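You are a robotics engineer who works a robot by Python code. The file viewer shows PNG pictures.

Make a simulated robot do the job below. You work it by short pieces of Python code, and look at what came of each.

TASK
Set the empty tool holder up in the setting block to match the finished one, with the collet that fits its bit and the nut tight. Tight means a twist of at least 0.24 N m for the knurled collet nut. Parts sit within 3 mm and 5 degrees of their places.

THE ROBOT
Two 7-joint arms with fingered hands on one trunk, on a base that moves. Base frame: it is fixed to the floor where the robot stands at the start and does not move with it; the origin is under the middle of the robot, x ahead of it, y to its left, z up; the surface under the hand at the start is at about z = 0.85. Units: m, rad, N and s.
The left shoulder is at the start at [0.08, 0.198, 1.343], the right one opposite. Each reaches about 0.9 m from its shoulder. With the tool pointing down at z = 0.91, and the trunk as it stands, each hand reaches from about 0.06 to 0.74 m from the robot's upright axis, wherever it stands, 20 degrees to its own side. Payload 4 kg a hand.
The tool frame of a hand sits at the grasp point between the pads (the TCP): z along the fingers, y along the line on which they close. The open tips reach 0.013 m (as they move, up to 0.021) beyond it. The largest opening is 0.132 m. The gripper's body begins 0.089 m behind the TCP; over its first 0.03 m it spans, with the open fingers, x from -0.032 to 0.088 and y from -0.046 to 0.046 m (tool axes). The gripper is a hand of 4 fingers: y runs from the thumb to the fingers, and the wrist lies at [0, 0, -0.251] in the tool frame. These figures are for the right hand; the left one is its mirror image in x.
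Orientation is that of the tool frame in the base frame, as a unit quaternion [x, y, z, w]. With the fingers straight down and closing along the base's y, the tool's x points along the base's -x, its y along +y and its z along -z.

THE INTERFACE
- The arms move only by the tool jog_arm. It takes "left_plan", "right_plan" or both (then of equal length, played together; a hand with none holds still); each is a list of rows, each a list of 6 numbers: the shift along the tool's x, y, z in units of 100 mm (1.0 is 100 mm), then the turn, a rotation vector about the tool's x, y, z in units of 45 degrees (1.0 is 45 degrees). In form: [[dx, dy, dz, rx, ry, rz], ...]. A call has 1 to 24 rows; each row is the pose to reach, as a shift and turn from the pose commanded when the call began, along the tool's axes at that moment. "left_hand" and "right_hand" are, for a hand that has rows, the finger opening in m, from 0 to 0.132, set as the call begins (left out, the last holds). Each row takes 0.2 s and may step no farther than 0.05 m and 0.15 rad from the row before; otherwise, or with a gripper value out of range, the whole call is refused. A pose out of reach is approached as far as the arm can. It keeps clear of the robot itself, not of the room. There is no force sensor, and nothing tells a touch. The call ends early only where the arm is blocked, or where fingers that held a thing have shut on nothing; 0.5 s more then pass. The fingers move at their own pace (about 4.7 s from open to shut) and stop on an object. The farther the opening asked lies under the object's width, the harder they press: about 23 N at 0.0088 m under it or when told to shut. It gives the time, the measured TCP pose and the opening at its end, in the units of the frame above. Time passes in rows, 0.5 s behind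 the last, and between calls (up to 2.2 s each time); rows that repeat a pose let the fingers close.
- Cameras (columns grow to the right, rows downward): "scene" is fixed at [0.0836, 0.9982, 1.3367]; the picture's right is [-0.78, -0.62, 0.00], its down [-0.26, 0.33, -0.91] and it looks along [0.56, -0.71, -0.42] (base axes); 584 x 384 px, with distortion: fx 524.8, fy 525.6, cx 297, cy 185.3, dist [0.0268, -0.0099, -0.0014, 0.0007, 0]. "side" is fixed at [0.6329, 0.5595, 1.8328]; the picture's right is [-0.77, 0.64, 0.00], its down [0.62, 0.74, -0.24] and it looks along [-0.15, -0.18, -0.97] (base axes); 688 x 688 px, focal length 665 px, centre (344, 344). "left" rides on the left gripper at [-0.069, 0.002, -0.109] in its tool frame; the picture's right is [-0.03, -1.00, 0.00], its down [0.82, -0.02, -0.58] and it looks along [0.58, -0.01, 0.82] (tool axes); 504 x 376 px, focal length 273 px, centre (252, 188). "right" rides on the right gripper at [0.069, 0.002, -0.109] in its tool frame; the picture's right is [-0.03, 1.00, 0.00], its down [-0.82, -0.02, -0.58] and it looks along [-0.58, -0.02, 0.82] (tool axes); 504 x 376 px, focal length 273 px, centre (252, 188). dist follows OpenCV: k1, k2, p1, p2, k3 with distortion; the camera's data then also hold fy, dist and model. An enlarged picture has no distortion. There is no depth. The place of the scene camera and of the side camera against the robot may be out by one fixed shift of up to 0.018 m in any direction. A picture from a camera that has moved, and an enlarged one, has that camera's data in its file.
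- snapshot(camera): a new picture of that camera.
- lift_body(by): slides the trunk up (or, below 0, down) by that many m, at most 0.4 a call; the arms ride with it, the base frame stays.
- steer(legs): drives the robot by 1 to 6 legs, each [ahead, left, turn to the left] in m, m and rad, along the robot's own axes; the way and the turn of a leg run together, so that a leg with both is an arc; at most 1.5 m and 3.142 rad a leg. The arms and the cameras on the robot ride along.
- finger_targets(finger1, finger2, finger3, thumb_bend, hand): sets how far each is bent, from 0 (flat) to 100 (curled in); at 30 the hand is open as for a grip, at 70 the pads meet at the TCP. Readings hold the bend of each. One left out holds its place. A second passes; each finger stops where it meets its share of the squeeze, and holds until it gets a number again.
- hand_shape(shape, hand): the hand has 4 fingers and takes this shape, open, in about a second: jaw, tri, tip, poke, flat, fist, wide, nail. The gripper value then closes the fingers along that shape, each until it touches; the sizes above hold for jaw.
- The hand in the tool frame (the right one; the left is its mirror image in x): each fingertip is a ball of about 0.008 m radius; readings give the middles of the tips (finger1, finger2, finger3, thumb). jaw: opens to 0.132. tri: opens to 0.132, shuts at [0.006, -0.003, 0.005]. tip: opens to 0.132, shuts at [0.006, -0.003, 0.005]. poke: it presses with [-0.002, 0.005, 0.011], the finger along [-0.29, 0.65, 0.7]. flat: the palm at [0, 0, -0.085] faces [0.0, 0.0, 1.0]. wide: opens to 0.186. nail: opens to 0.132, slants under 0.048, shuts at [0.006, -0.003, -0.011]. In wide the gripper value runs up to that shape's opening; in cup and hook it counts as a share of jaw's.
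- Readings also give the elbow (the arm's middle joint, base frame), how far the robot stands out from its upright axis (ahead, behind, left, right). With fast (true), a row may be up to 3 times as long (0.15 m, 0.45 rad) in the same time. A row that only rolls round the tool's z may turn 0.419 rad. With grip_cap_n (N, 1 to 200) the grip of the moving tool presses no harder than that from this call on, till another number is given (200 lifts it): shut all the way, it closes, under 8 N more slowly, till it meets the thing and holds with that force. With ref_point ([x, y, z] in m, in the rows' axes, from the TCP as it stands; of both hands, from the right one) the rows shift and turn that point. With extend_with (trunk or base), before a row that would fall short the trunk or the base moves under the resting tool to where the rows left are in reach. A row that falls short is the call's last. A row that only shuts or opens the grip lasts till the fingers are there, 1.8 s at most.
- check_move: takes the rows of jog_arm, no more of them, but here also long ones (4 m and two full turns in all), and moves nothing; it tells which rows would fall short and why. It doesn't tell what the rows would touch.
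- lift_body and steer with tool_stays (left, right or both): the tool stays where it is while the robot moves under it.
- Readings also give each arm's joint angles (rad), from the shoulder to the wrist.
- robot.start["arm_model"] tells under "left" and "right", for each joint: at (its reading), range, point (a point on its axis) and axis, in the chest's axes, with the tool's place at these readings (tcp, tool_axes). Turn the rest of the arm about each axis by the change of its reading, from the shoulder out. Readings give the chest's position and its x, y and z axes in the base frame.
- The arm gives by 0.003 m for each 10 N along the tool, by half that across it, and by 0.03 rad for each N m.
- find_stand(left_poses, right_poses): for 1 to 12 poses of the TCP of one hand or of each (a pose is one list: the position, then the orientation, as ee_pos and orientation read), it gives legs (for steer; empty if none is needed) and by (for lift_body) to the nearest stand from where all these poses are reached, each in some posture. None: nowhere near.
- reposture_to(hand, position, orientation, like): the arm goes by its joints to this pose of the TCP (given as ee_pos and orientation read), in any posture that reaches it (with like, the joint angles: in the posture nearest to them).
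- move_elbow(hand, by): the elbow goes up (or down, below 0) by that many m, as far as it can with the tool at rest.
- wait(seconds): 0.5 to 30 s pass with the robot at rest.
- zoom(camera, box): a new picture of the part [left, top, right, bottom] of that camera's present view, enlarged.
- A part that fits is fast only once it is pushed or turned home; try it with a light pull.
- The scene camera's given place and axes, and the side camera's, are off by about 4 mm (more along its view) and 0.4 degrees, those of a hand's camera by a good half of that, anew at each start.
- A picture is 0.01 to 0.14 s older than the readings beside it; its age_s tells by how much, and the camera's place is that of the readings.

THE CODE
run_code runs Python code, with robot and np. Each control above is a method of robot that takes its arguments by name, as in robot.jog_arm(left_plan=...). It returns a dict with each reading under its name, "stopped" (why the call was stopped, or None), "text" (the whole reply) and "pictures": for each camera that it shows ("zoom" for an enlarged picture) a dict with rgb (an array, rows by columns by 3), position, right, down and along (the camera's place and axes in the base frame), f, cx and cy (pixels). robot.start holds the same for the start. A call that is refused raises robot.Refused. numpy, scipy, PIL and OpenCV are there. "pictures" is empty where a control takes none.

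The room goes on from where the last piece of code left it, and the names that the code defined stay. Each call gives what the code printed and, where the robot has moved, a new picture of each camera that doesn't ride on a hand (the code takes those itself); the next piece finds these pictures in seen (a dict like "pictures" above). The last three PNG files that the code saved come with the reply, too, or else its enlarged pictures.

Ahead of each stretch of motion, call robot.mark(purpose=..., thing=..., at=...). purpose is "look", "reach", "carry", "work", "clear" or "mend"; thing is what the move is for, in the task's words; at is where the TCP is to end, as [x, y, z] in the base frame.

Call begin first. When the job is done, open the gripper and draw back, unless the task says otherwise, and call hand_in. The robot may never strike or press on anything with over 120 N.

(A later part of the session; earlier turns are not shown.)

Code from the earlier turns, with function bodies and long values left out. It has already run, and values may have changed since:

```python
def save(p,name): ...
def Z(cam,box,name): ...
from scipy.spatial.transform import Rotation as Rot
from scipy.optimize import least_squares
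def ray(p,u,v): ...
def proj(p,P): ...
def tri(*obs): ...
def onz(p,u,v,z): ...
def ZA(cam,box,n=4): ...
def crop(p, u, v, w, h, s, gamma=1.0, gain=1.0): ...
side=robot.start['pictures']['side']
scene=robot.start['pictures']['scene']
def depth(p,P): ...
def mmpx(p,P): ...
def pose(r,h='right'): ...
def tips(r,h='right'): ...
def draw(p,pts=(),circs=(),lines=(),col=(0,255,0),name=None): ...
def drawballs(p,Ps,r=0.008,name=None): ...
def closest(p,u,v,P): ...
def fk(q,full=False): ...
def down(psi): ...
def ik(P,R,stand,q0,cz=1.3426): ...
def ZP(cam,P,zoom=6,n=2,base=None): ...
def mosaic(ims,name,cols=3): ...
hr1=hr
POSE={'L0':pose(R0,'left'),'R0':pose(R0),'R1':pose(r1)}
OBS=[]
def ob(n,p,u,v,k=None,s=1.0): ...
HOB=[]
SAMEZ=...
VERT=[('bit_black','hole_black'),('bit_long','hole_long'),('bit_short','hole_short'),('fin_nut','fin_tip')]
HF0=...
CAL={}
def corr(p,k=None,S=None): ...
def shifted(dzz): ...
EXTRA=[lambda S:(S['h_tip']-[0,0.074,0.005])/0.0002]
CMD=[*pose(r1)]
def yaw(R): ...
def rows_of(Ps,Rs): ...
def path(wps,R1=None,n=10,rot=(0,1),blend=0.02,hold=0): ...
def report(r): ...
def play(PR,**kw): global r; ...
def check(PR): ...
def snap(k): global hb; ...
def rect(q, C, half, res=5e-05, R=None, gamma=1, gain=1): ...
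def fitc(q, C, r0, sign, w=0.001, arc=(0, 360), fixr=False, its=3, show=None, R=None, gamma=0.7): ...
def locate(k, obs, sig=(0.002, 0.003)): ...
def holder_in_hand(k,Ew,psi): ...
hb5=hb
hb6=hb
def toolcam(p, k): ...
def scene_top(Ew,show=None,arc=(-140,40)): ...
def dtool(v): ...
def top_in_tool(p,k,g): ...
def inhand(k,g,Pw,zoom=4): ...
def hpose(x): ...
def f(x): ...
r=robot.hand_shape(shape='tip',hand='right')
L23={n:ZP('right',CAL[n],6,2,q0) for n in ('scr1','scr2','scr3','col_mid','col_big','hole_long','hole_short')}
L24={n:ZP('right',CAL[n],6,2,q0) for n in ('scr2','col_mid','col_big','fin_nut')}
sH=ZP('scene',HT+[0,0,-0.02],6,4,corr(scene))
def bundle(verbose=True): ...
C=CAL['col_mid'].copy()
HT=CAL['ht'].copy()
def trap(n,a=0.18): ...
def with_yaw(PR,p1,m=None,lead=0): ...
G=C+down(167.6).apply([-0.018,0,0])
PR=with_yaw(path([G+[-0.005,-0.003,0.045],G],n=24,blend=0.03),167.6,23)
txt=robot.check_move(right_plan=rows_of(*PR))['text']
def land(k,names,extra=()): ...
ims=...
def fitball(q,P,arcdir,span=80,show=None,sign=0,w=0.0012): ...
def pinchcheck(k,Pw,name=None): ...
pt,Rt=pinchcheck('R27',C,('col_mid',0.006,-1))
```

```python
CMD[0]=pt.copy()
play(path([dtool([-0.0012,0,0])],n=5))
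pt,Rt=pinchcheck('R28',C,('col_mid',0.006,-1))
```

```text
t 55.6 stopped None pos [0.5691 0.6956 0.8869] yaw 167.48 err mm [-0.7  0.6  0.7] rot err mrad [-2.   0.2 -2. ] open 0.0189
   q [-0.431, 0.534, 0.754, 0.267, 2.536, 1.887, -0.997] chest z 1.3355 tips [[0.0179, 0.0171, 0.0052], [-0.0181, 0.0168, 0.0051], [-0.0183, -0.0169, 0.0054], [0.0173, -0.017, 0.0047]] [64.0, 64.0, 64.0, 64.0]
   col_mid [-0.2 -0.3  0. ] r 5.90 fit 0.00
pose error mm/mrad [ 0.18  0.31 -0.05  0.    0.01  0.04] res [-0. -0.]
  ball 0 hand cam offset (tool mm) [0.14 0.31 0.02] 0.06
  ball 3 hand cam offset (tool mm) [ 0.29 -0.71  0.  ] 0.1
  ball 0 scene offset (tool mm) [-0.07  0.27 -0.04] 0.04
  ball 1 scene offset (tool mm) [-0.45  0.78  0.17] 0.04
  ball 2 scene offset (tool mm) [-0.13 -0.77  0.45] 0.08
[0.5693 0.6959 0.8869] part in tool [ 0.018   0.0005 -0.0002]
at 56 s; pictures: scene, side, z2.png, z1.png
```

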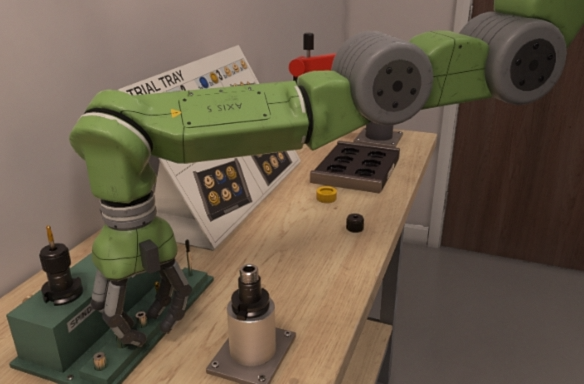

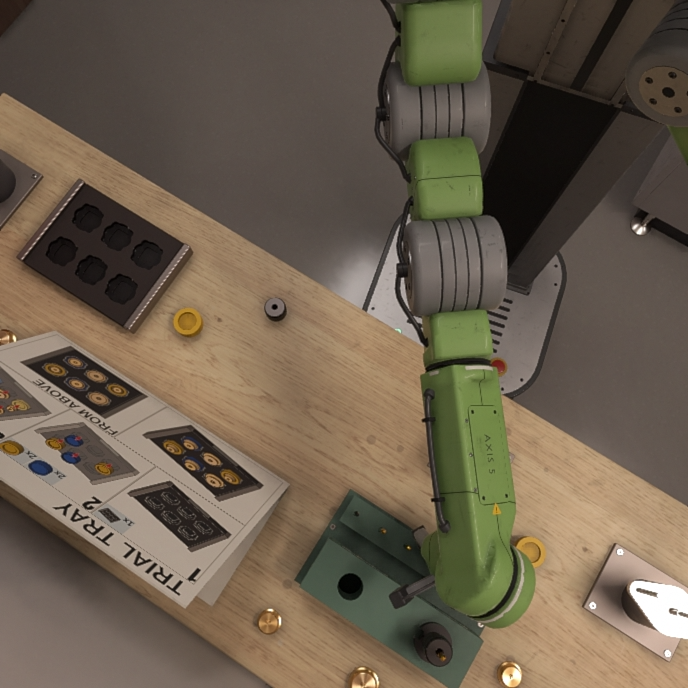

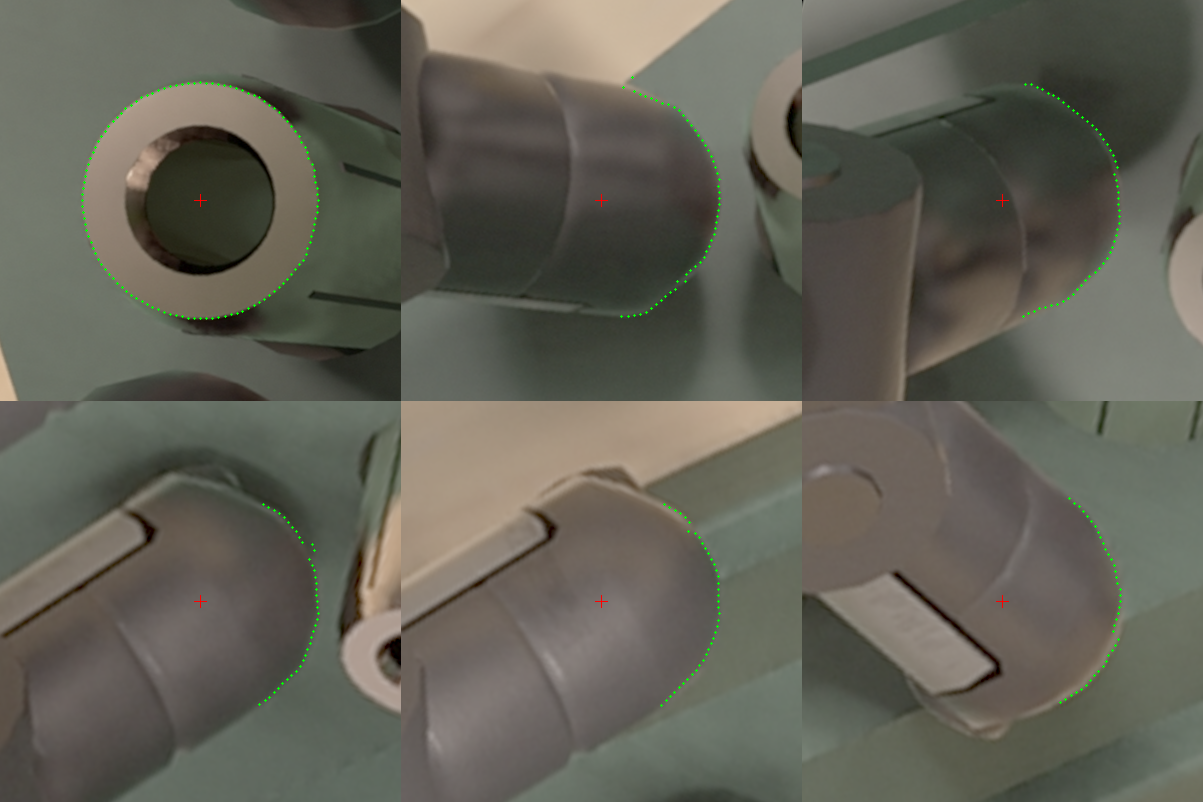

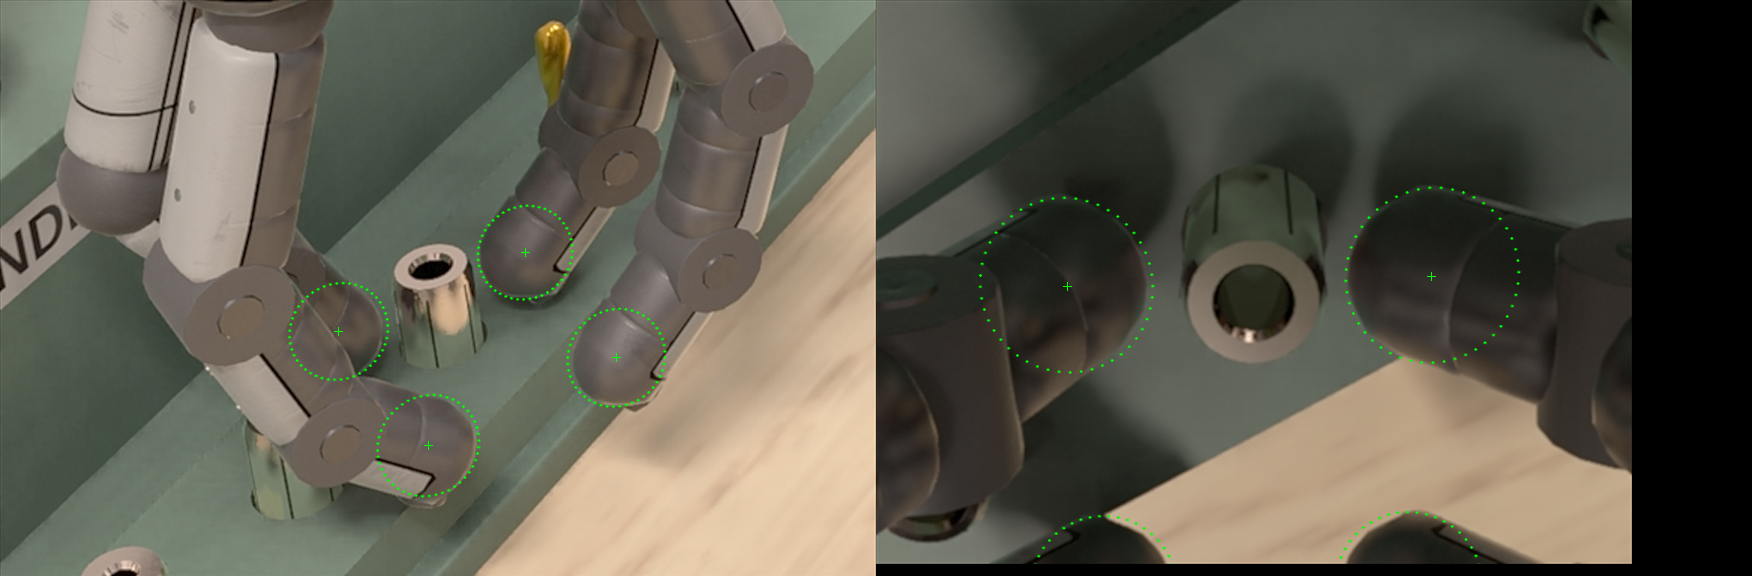

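```python
def camR(p):return Rot.from_matrix(np.stack([p['right'],p['down'],p['along']],1))
ms=[]
for p,k in ((hr1,'R1'),(L23['ht'],'R23'),(L24['scr2'],'R24'),(hb,'R28'),(hb6,'R6'),(hb5,'R5')):
    P,R=POSE[k];m=(R.inv().apply(p['position']-P),R.inv()*camR(p));ms.append(m);print(k,m[0],m[1].as_rotvec())
MOUNT=ms[0]
def snap(k):
    global hb
    hb=robot.snapshot(camera='right')['pictures']['right'];hb['cam']='right'
    R=camR(hb)*MOUNT[1].inv();POSE[k]=(hb['position']-R.apply(MOUNT[0]),R);CAL.pop('e_'+k,None);return hb
def collet(k,g=(0.018,0,0),Pw=None,zoom=5):
    snap(k);a=ZP('right',[0.018,0,0.008],3,2,toolcam(hb,k));q=toolcam(a,k)
    f=fitc(q,g,0.006,-1,0.002,its=5);t=q['position']+(f[0]-q['position'])*0.00593/f[1]
    print('  collet top in tool',f[0],'r %.2f'%(f[1]*1000),'by size',t,'fit',round(f[2],2),'pose',POSE[k][0])
    s2=ZP('scene',C if Pw is None else Pw,zoom,2,corr(scene))
    return a,s2,[crop(s2,292,192,400,384,1.5,0.6,1.3)['rgb'],draw(crop(q,252,188,400,376,1.5,0.6),circs=[(f[0],f[1])],lines=[([0.018,-0.02,0.005],[0.018,0.02,0.005])])]
a,s2,i0=collet('R28')
play(path([CMD[0]],n=1),right_hand=0.0,grip_cap_n=4)
a,s2,i1=collet('R29');mosaic(i0+i1,'z1.png',2)
```

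```text
R1 [ 0.0695  0.0018 -0.1101] [-0.4785 -0.4906  1.5426]
R23 [ 0.0696  0.0018 -0.1119] [-0.4787 -0.4904  1.539 ]
R24 [ 0.0684  0.002  -0.1091] [-0.4782 -0.4898  1.5419]
R28 [ 0.0684  0.0016 -0.109 ] [-0.4768 -0.4891  1.5406]
R6 [ 0.0679  0.0015 -0.1104] [-0.4759 -0.4897  1.5388]
R5 [ 0.0713  0.0022 -0.1111] [-0.4762 -0.4909  1.5388]
  collet top in tool [0.0184 0.0006 0.    ] r 5.99 by size [ 0.0188  0.0006 -0.001 ] fit 0.03 pose [0.5682 0.6959 0.8856]
t 57.0 stopped None pos [0.5694 0.6955 0.8869] yaw 167.48 err mm [-0.4  0.5  0.7] rot err mrad [-2.   0.2 -2. ] open 0.0056
   q [-0.431, 0.536, 0.752, 0.265, 2.536, 1.887, -0.997] chest z 1.3355 tips [[0.0187, 0.0134, 0.0049], [-0.0178, 0.0067, 0.0038], [-0.018, -0.0049, 0.0044], [0.018, -0.0118, 0.0049]] [67.0, 70.0, 71.0, 68.0]
  collet top in tool [0.0179 0.0006 0.    ] r 6.02 by size [ 0.0186  0.0006 -0.0016] fit 0.03 pose [0.5685 0.6957 0.8856]
at 57 s; pictures: scene, side, z1.png
```

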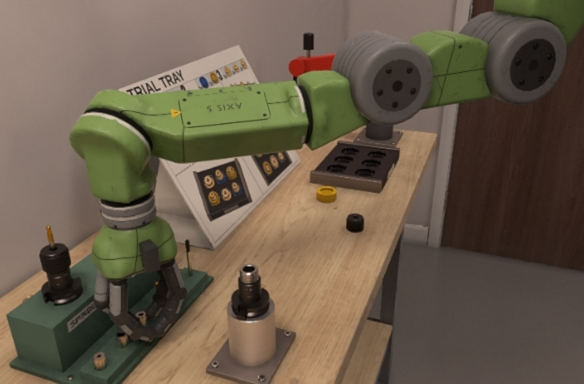

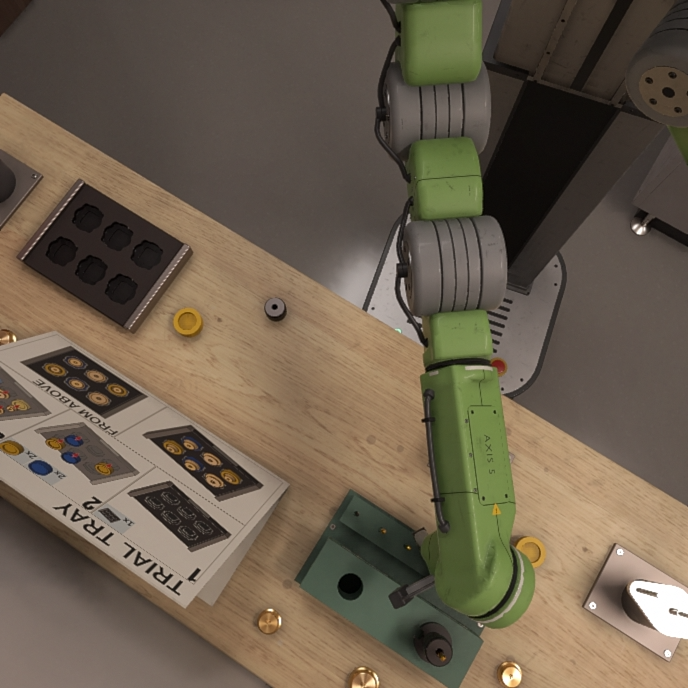

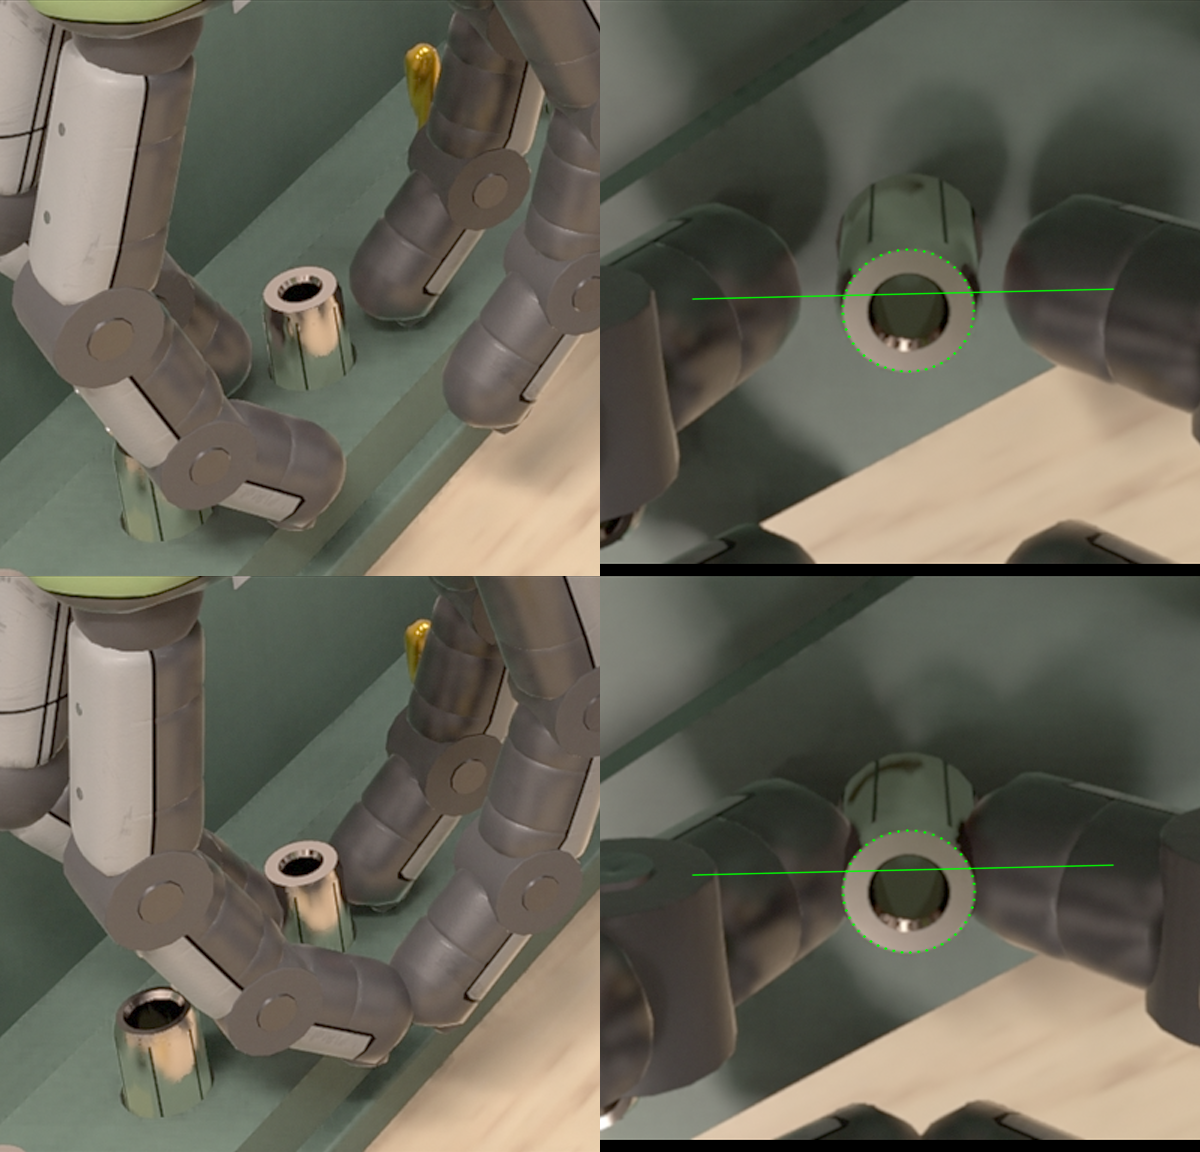

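```python
MOUNT=(ms[3][0]+[-0.0002,0.0002,0],ms[3][1])
a,s2,i0=collet('R29')
robot.mark(purpose='carry',thing='collet',at=[float(HT[0]),float(HT[1]+0.018),0.99])
play(path([CMD[0]+[0,0,0.008]],n=3))
a,s2,i1=collet('R30');mosaic(i0+i1,'z1.png',2)
```

```text
collet top in tool [0.0173 0.0007 0.    ] r 5.95 by size [ 0.0175  0.0007 -0.0004] fit 0.03 pose [0.5696 0.6955 0.8869]
t 58.2 stopped None pos [0.5695 0.696  0.8946] yaw 167.48 err mm [-0.3  1.   0.4] rot err mrad [-2.   0.2 -2. ] open 0.0055
   q [-0.431, 0.525, 0.784, 0.265, 2.524, 1.911, -1.011] chest z 1.3355 tips [[0.0187, 0.0134, 0.0049], [-0.0178, 0.0067, 0.0038], [-0.018, -0.0049, 0.0044], [0.018, -0.0118, 0.0049]] [67.0, 70.0, 71.0, 68.0]
  collet top in tool [0.0173 0.0006 0.    ] r 5.96 by size [ 0.0176  0.0006 -0.0005] fit 0.03 pose [0.5686 0.6957 0.8952]
at 58 s; pictures: scene, side, z1.png
```

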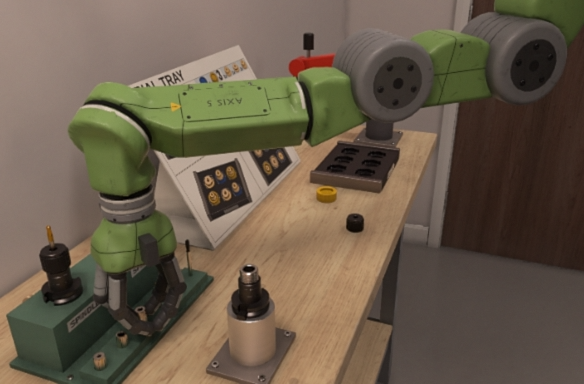

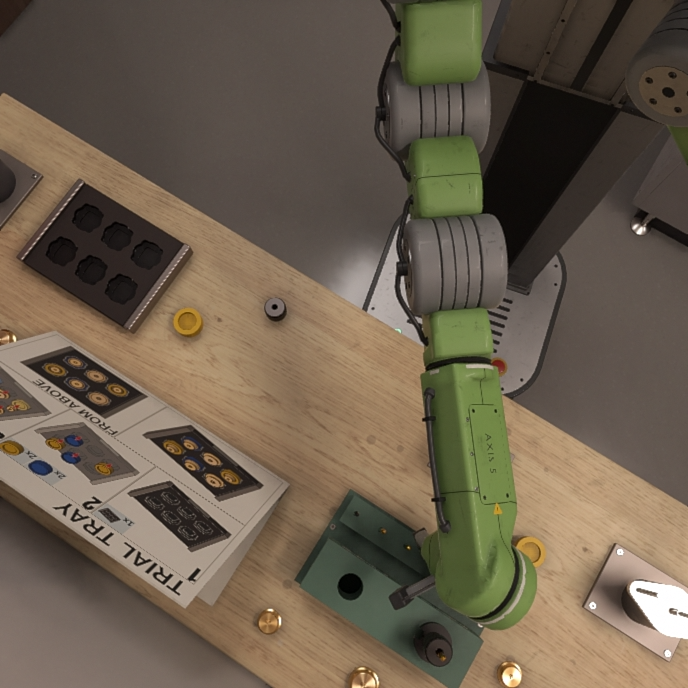

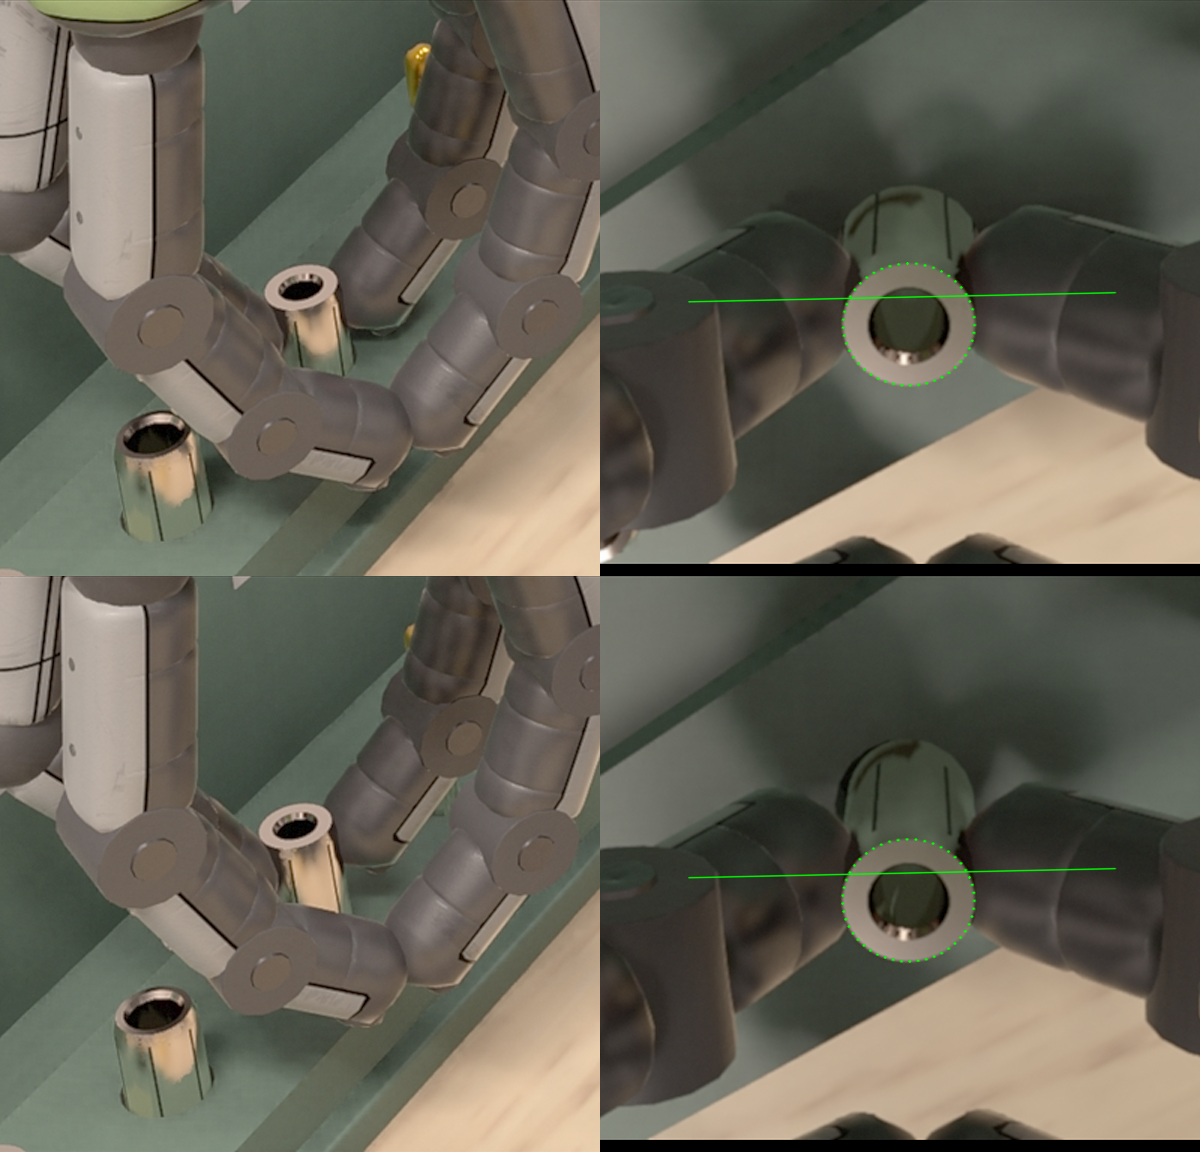

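```python
G=HT-down(85).apply([0.0176,0.0006,0]);G[2]=1.014
PR=path([CMD[0]+[0,0,0.05],CMD[0]+[-0.015,-0.005,0.135],G+[0,0,0.018],G],n=24,blend=0.035)
PR=with_yaw(PR,85,13,9)
txt=robot.check_move(right_plan=rows_of(*PR))['text'];print(txt,PR[0][8:11])
if 'every row is in reach' in txt:
    play(PR)
    a,s2,i1=collet('R31',Pw=HT+[0,0,0.015],zoom=6)
    mosaic([crop(s2,292,192,400,384,2,0.6,1.3)['rgb'],crop(a,252,188,400,376,2,0.6,1.2)['rgb']],'z1.png')
```

```text
every row is in reach
right fingertips at the last pose, as now bent (base frame): [[0.437, 0.629, 1.009], [0.446, 0.664, 1.01], [0.458, 0.663, 1.01], [0.462, 0.626, 1.009]] [array([0.5647, 0.6933, 0.973 ]), array([0.5621, 0.6925, 0.9877]), array([0.559 , 0.6914, 1.0027])]
t 63.2 stopped None pos [0.4523 0.646  1.0142] yaw 85.06 err mm [-0.1  1.3  0.2] rot err mrad [0. 0. 1.] open 0.0055
   q [-0.576, -0.044, 1.421, 0.613, 2.049, 2.634, 0.101] chest z 1.3391 tips [[0.0187, 0.0134, 0.0049], [-0.0178, 0.0067, 0.0038], [-0.018, -0.0049, 0.0044], [0.018, -0.0118, 0.0049]] [67.0, 70.0, 71.0, 68.0]
  collet top in tool [0.0174 0.0006 0.    ] r 5.95 by size [ 0.0176  0.0006 -0.0004] fit 0.03 pose [0.452  0.645  1.0148]
at 63 s; pictures: scene, side, z1.png
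```

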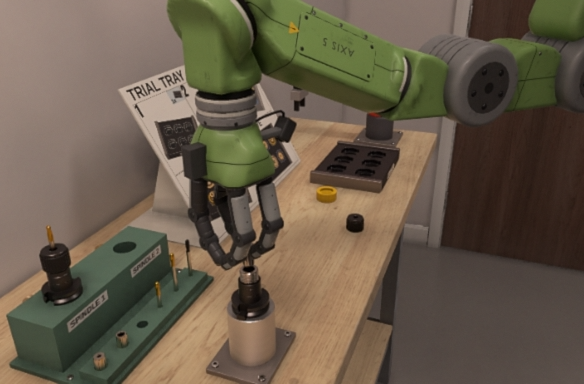

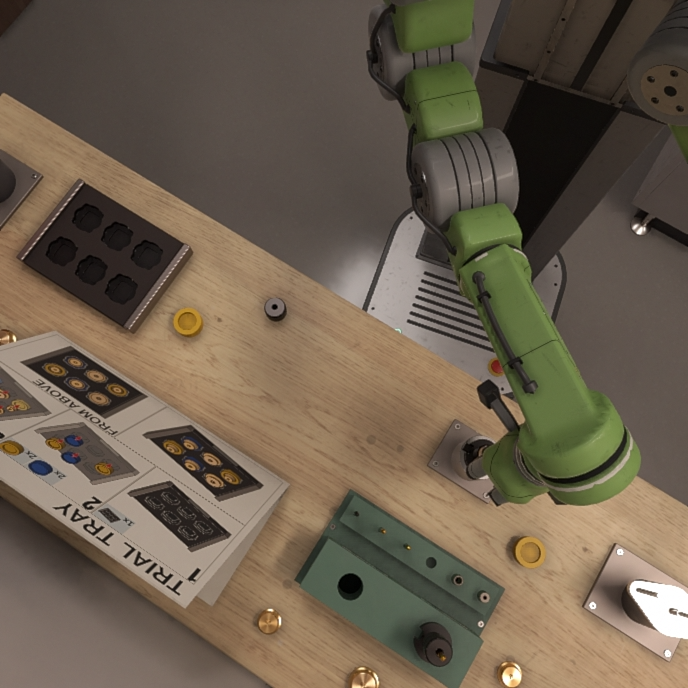

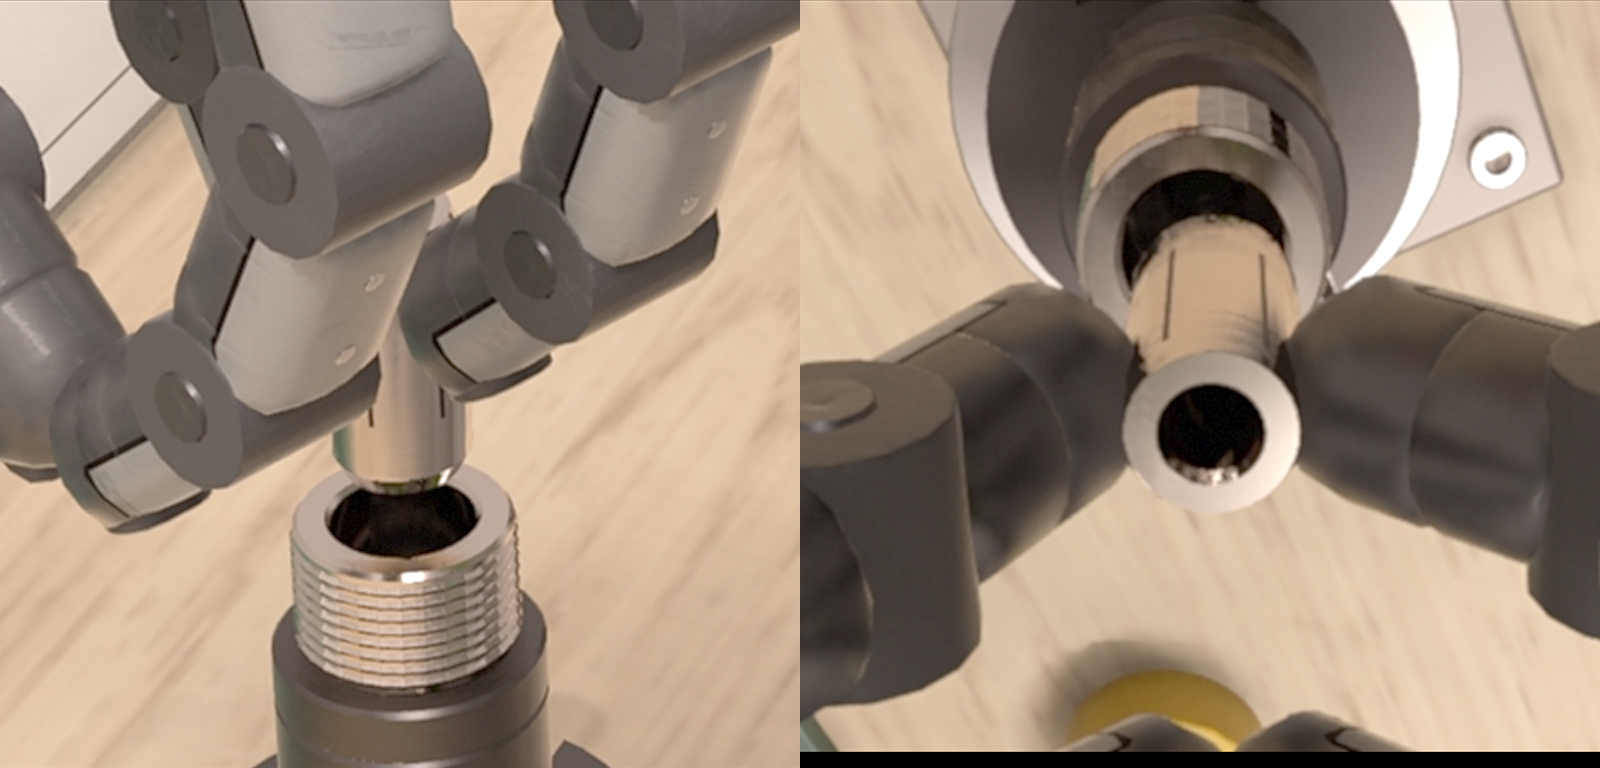

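```python
d=np.array([0.0004,-0.0006,0])
play(path([CMD[0]+d+[0,0,-0.005],CMD[0]+d+[0,0,-0.0192]],n=8))
a,s2,i1=collet('R32',Pw=HT+[0,0,0.005],zoom=6)
mosaic([crop(s2,292,192,400,384,2,0.6,1.3)['rgb'],crop(a,252,188,400,376,2,0.6,1.2)['rgb']],'z1.png')
```

```text
t 65.1 stopped None pos [0.4513 0.6439 0.9949] yaw 85.06 err mm [-1.5 -0.2  0.1] rot err mrad [0. 0. 1.] open 0.0048
   q [-0.576, -0.056, 1.358, 0.668, 2.087, 2.588, 0.138] chest z 1.3391 tips [[0.0179, 0.0125, 0.0058], [-0.0178, 0.0067, 0.0038], [-0.018, -0.0049, 0.0044], [0.0182, -0.0107, 0.0053]] [67.0, 70.0, 71.0, 68.0]
  collet top in tool [0.0175 0.0014 0.    ] r 5.96 by size [ 0.0177  0.0014 -0.0005] fit 0.03 pose [0.4507 0.6446 0.9966]
at 65 s; pictures: scene, side, z1.png
```

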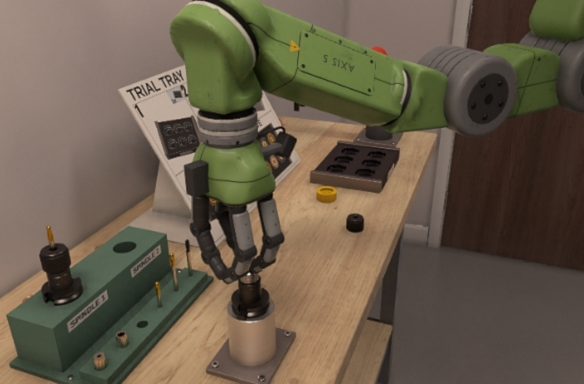

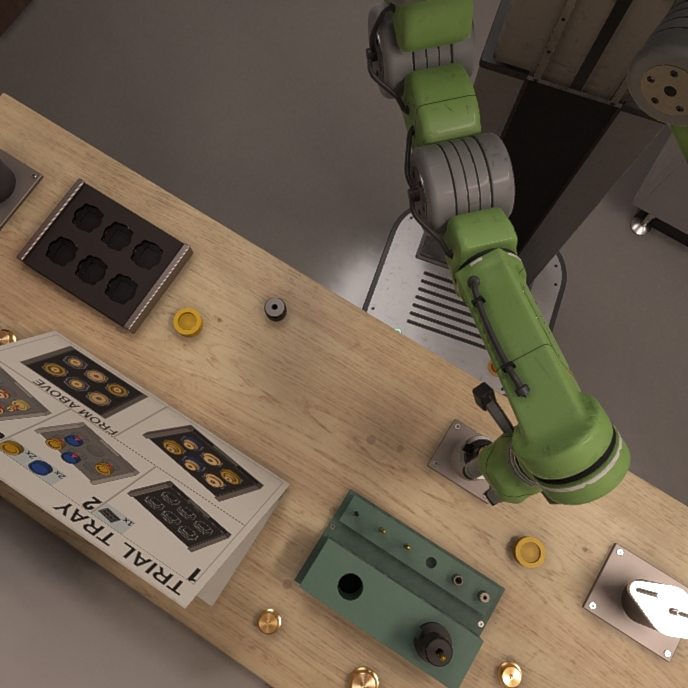

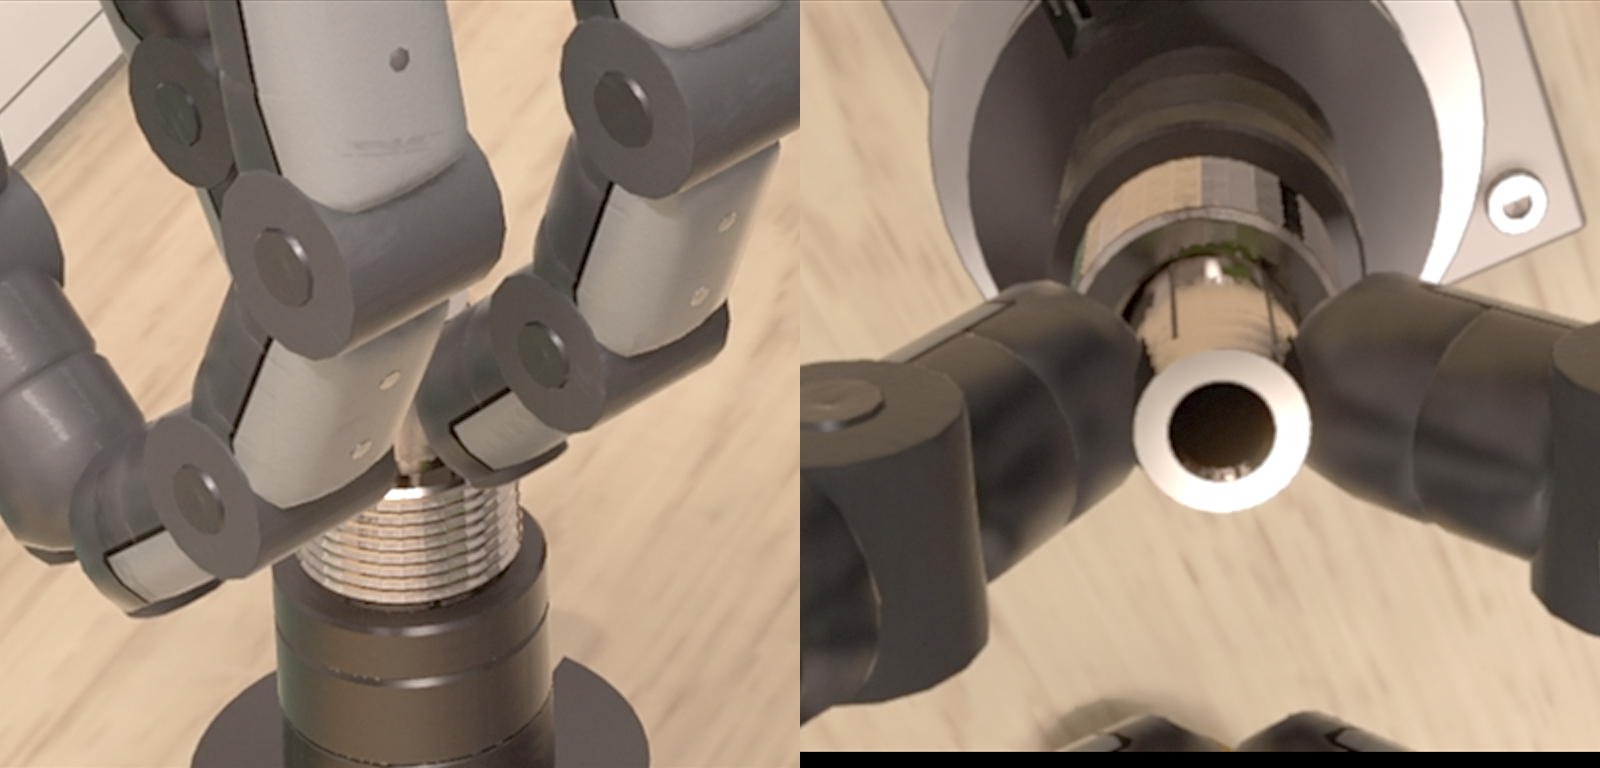

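```python
play(path([CMD[0]+[0.0003,0,-0.002]],n=2))
robot.mark(purpose='clear',thing='collet',at=[float(x) for x in CMD[0]])
play(path([CMD[0]],n=1),right_hand=0.021)
a,s2,i1=collet('R33',g=(0.0178,0.001,0.006),Pw=HT+[0,0,0.005],zoom=6)
mosaic([crop(s2,292,192,400,384,2,0.6,1.3)['rgb'],crop(a,252,188,400,376,2,0.6,1.2)['rgb']],'z1.png')
```

```text
t 65.7 stopped None pos [0.4516 0.6444 0.9932] yaw 85.06 err mm [-1.5  0.3  0.4] rot err mrad [0. 0. 1.] open 0.0044
   q [-0.574, -0.056, 1.349, 0.675, 2.093, 2.581, 0.141] chest z 1.3391 tips [[0.0179, 0.0125, 0.0058], [-0.0178, 0.0067, 0.0038], [-0.018, -0.0049, 0.0044], [0.0182, -0.0107, 0.0053]] [67.0, 70.0, 71.0, 68.0]
t 67.1 stopped None pos [0.4516 0.6443 0.9932] yaw 85.06 err mm [-1.5  0.2  0.4] rot err mrad [0. 0. 1.] open 0.0196
   q [-0.574, -0.056, 1.349, 0.674, 2.093, 2.583, 0.141] chest z 1.3391 tips [[0.0179, 0.019, 0.0051], [-0.0179, 0.0181, 0.0048], [-0.0185, -0.0182, 0.0052], [0.0183, -0.018, 0.0061]] [63.0, 64.0, 64.0, 64.0]
  collet top in tool [0.0168 0.001  0.006 ] r 5.89 by size [0.0165 0.001  0.0067] fit 0.07 pose [0.4515 0.6449 0.9938]
at 67 s; pictures: scene, side, z1.png
```

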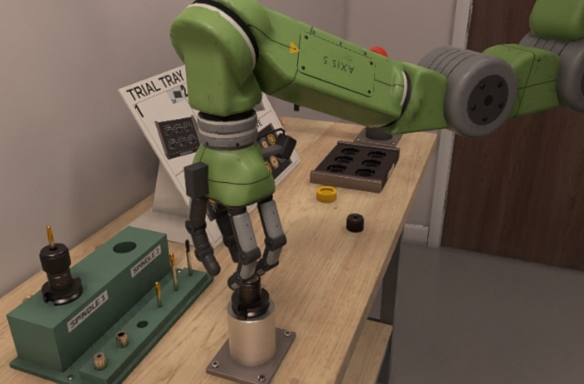

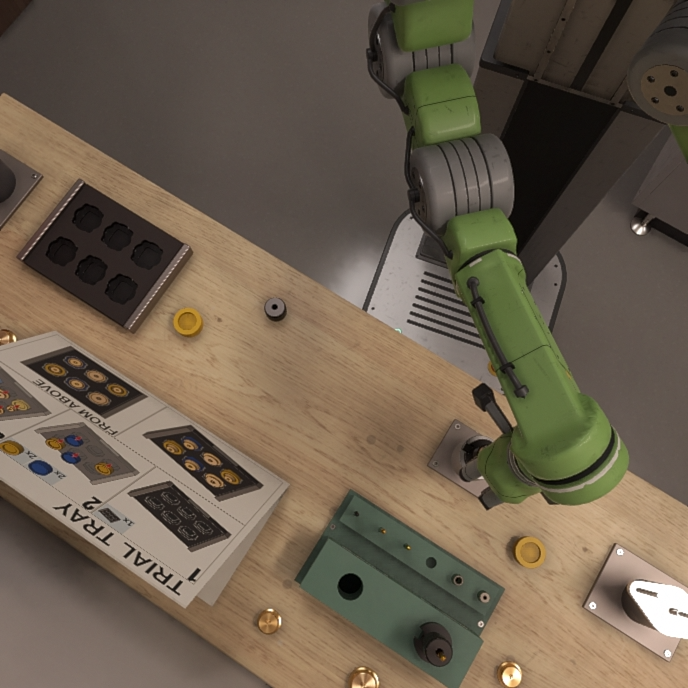

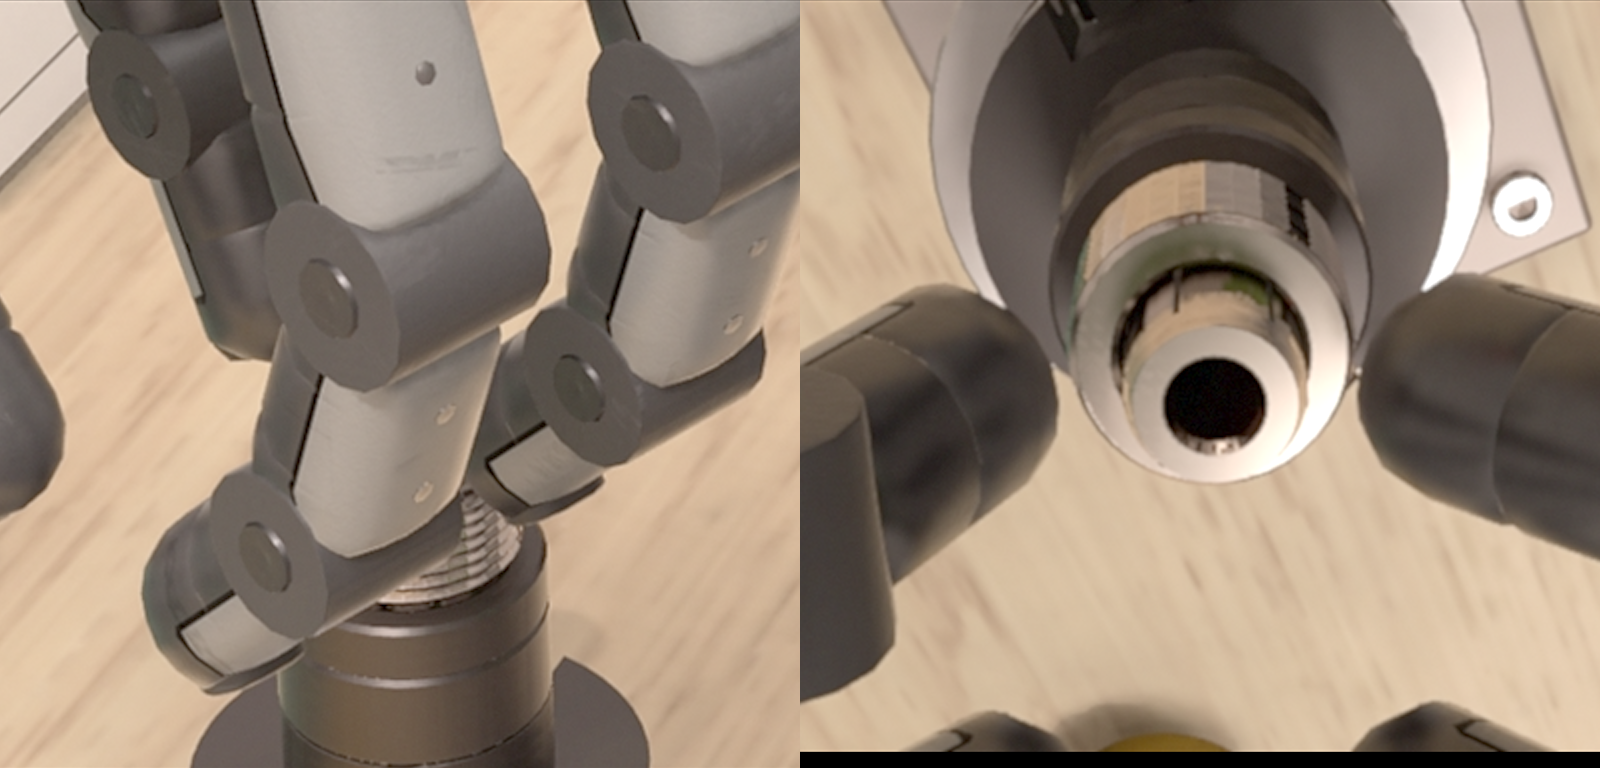

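```python
CMD[0]=CMD[0]+[-0.0006,0.0003,0.0001]
BT=CAL['hole_long'].copy()
G=BT+down(170.6).apply([-0.018,0,0]);G[2]=0.9134
robot.mark(purpose='reach',thing='bit',at=[float(x) for x in G])
PR=path([CMD[0]+[0,0,0.03],G+[0,0,0.085],G+[0,0,0.040]],n=18,blend=0.025)
PR=with_yaw(PR,170.6,13,2)
play(PR,right_hand=0.016)
k='R34';snap(k)
sH=ZP('scene',HT+[0,0,-0.005],6,4,corr(scene))
ims=[];f=fitc(corr(sH),HT+[0,0,0.007],0.006,0,0.0015,its=5,show=ims);print(f,f[0]-HT)
s2=ZP('scene',BT+[0,0,0.05],4,2,corr(scene))
mosaic([draw(crop(corr(sH),292,192,400,384,1.5,0.7),circs=[(HT+[0,0,0.007],0.00593),(HT,0.0103)]),drawballs(crop(corr(s2),292,192,400,384,1.5,0.6,1.3),tips(r)),draw(crop(corr(hb,k),252,188,400,376,1.5,0.7),[CAL[n] for n in ('bit_long','hole_long','bit_black','hole_black','rscr1','rc1')])],'z1.png')
```

```text
t 71.0 stopped None pos [0.5932 0.619  0.9539] yaw 170.60 err mm [0.1 0.4 0.5] rot err mrad [-4.   0.3 -0.1] open 0.0156
   q [-0.305, 0.237, 1.22, 0.276, 2.389, 2.155, -1.325] chest z 1.339 tips [[0.0184, 0.0166, 0.0048], [-0.0182, 0.0158, 0.0048], [-0.0179, -0.0161, 0.0047], [0.0179, -0.0161, 0.0057]] [65.0, 65.0, 65.0, 66.0]
(array([0.451 , 0.6267, 0.9867]), np.float64(0.0060415618024435794), 0.025385284915537508) [ 0.0007 -0.0006  0.007 ]
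at 71 s; pictures: scene, side, z1.png
```

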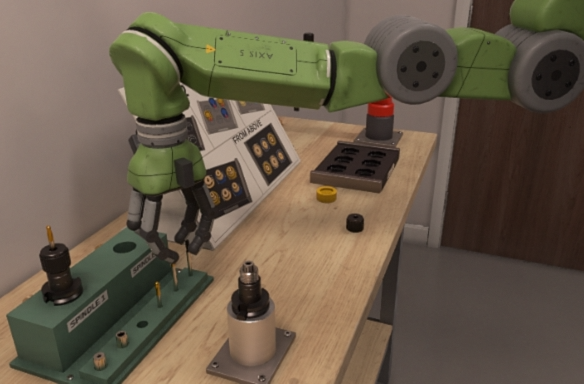

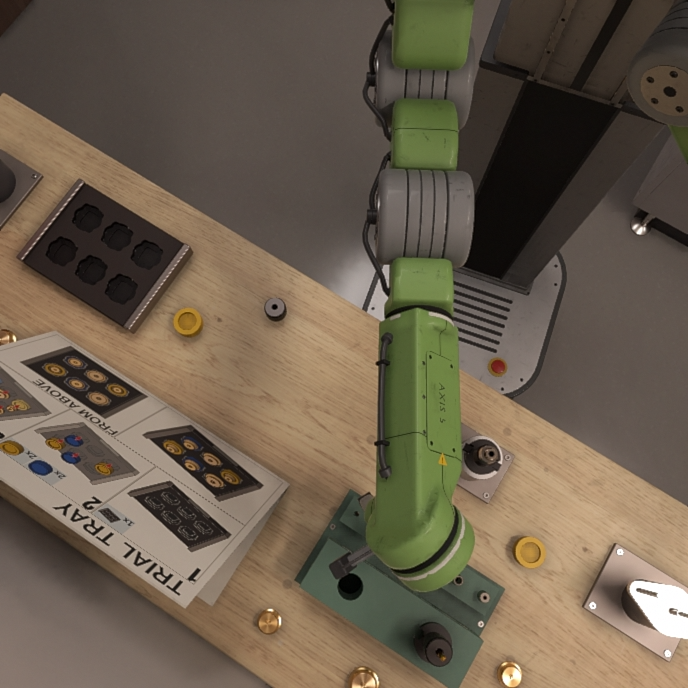

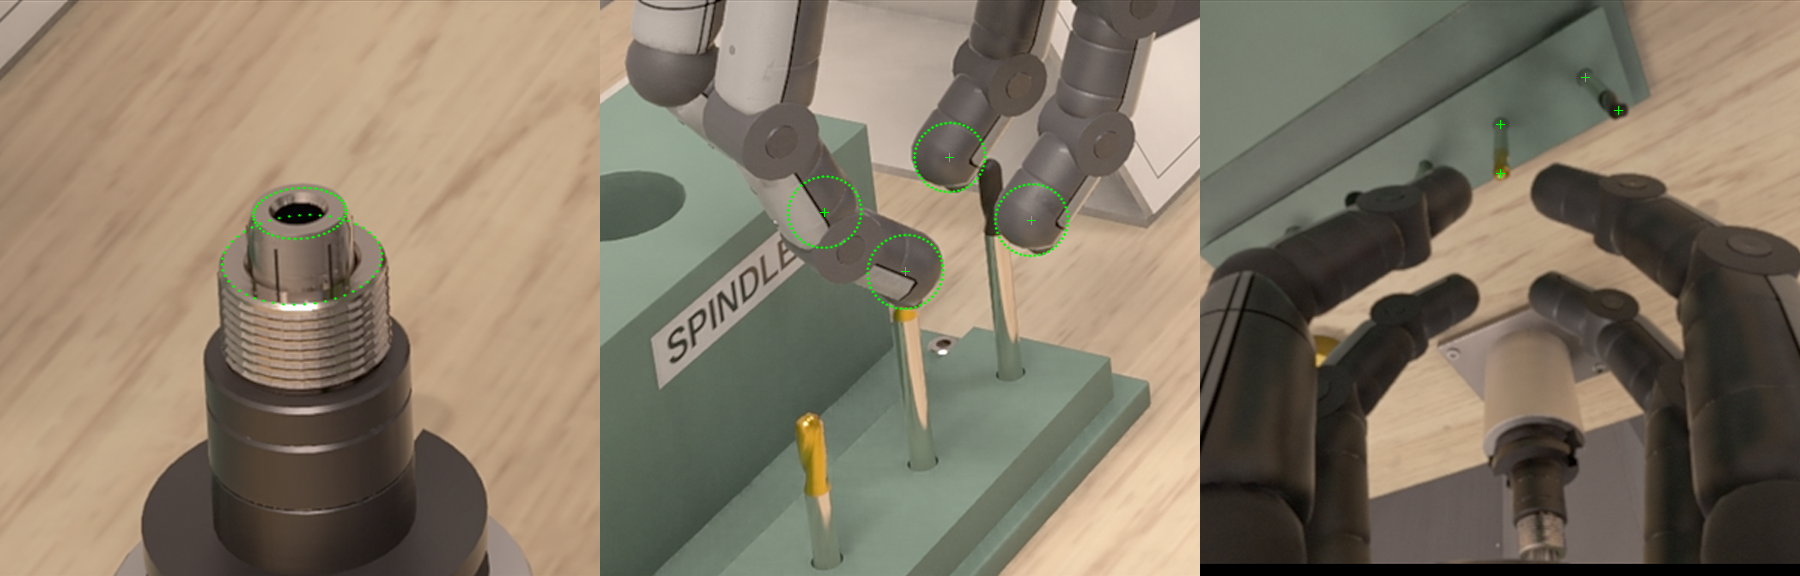

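```python
dH=ZP('side',HT,6,3,corr(side))
CT=HT+[0,0,0.0077]
print('collet top, side',fitc(corr(dH),CT,0.0038,1,0.001)[0]-CT,'scene',fitc(corr(sH),CT,0.006,0,0.0008)[0]-CT)
play(path([G],n=8))
k='R35';snap(k)
def bitview(k):
    q0=corr(hb,k)
    a=ZP('right',BT+[0,0,0.035],3,3,q0);s2=ZP('scene',BT+[0,0,0.035],5,3,corr(scene))
    P,R=POSE[k];e=CAL.get('e_'+k,np.zeros(6));P=P+e[:3];R=Rot.from_rotvec(e[3:])*R
    ft=np.array(r['right_fingertips']);ft[:,0]=np.sign(ft[:,0])*0.018;ft[:,2]=0.005;tt=P+R.apply(ft)
    q1=crop(corr(s2),292,192,400,384,2,0.6,1.3);q1['rgb']=drawballs(q1,tt)
    q2=crop(corr(a,k),252,188,400,376,2,0.6,1.3);q2['rgb']=drawballs(q2,tt)
    cs=[(BT,0.003),(BT+[0,0,0.0405],0.003)]
    mosaic([draw(q1,[CAL['bit_long']],circs=cs),draw(q2,[CAL['bit_long']],circs=cs)],'z1.png')
    ims=[]
    for i,sy in ((0,-1),(1,-1)):
        f=fitball(corr(s2),tt[i],R.apply([0,sy,0]),60,show=ims);print('  ball',i,'scene offset (tool mm)',(R.inv().apply(f[0]-tt[i])*1000).round(2),round(f[2],2))
    print('bit in tool',R.inv().apply(BT+[0,0,0.0405]-P),'tcp',P)
    return q1,q2
q1,q2=bitview(k)
```

```text
collet top, side [-0.0001  0.0002  0.    ] scene [-0.      0.0002  0.    ]
t 72.8 stopped None pos [0.5932 0.6195 0.9141] yaw 170.60 err mm [0.1 0.9 0.7] rot err mrad [-4.   0.3 -0.1] open 0.0156
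   q [-0.307, 0.229, 1.117, 0.319, 2.449, 2.053, -1.262] chest z 1.339 tips [[0.0184, 0.0166, 0.0048], [-0.0182, 0.0158, 0.0048], [-0.0179, -0.0161, 0.0047], [0.0179, -0.0161, 0.0057]] [65.0, 65.0, 65.0, 66.0]
  ball 0 scene offset (tool mm) [ 1.17 -1.07 -0.86] 0.03
  ball 1 scene offset (tool mm) [ 0.71 -0.28 -0.73] 0.04
bit in tool [ 0.0186 -0.0006  0.0032] tcp [0.5924 0.6182 0.9148]
at 73 s; pictures: scene, side, z1.png
```

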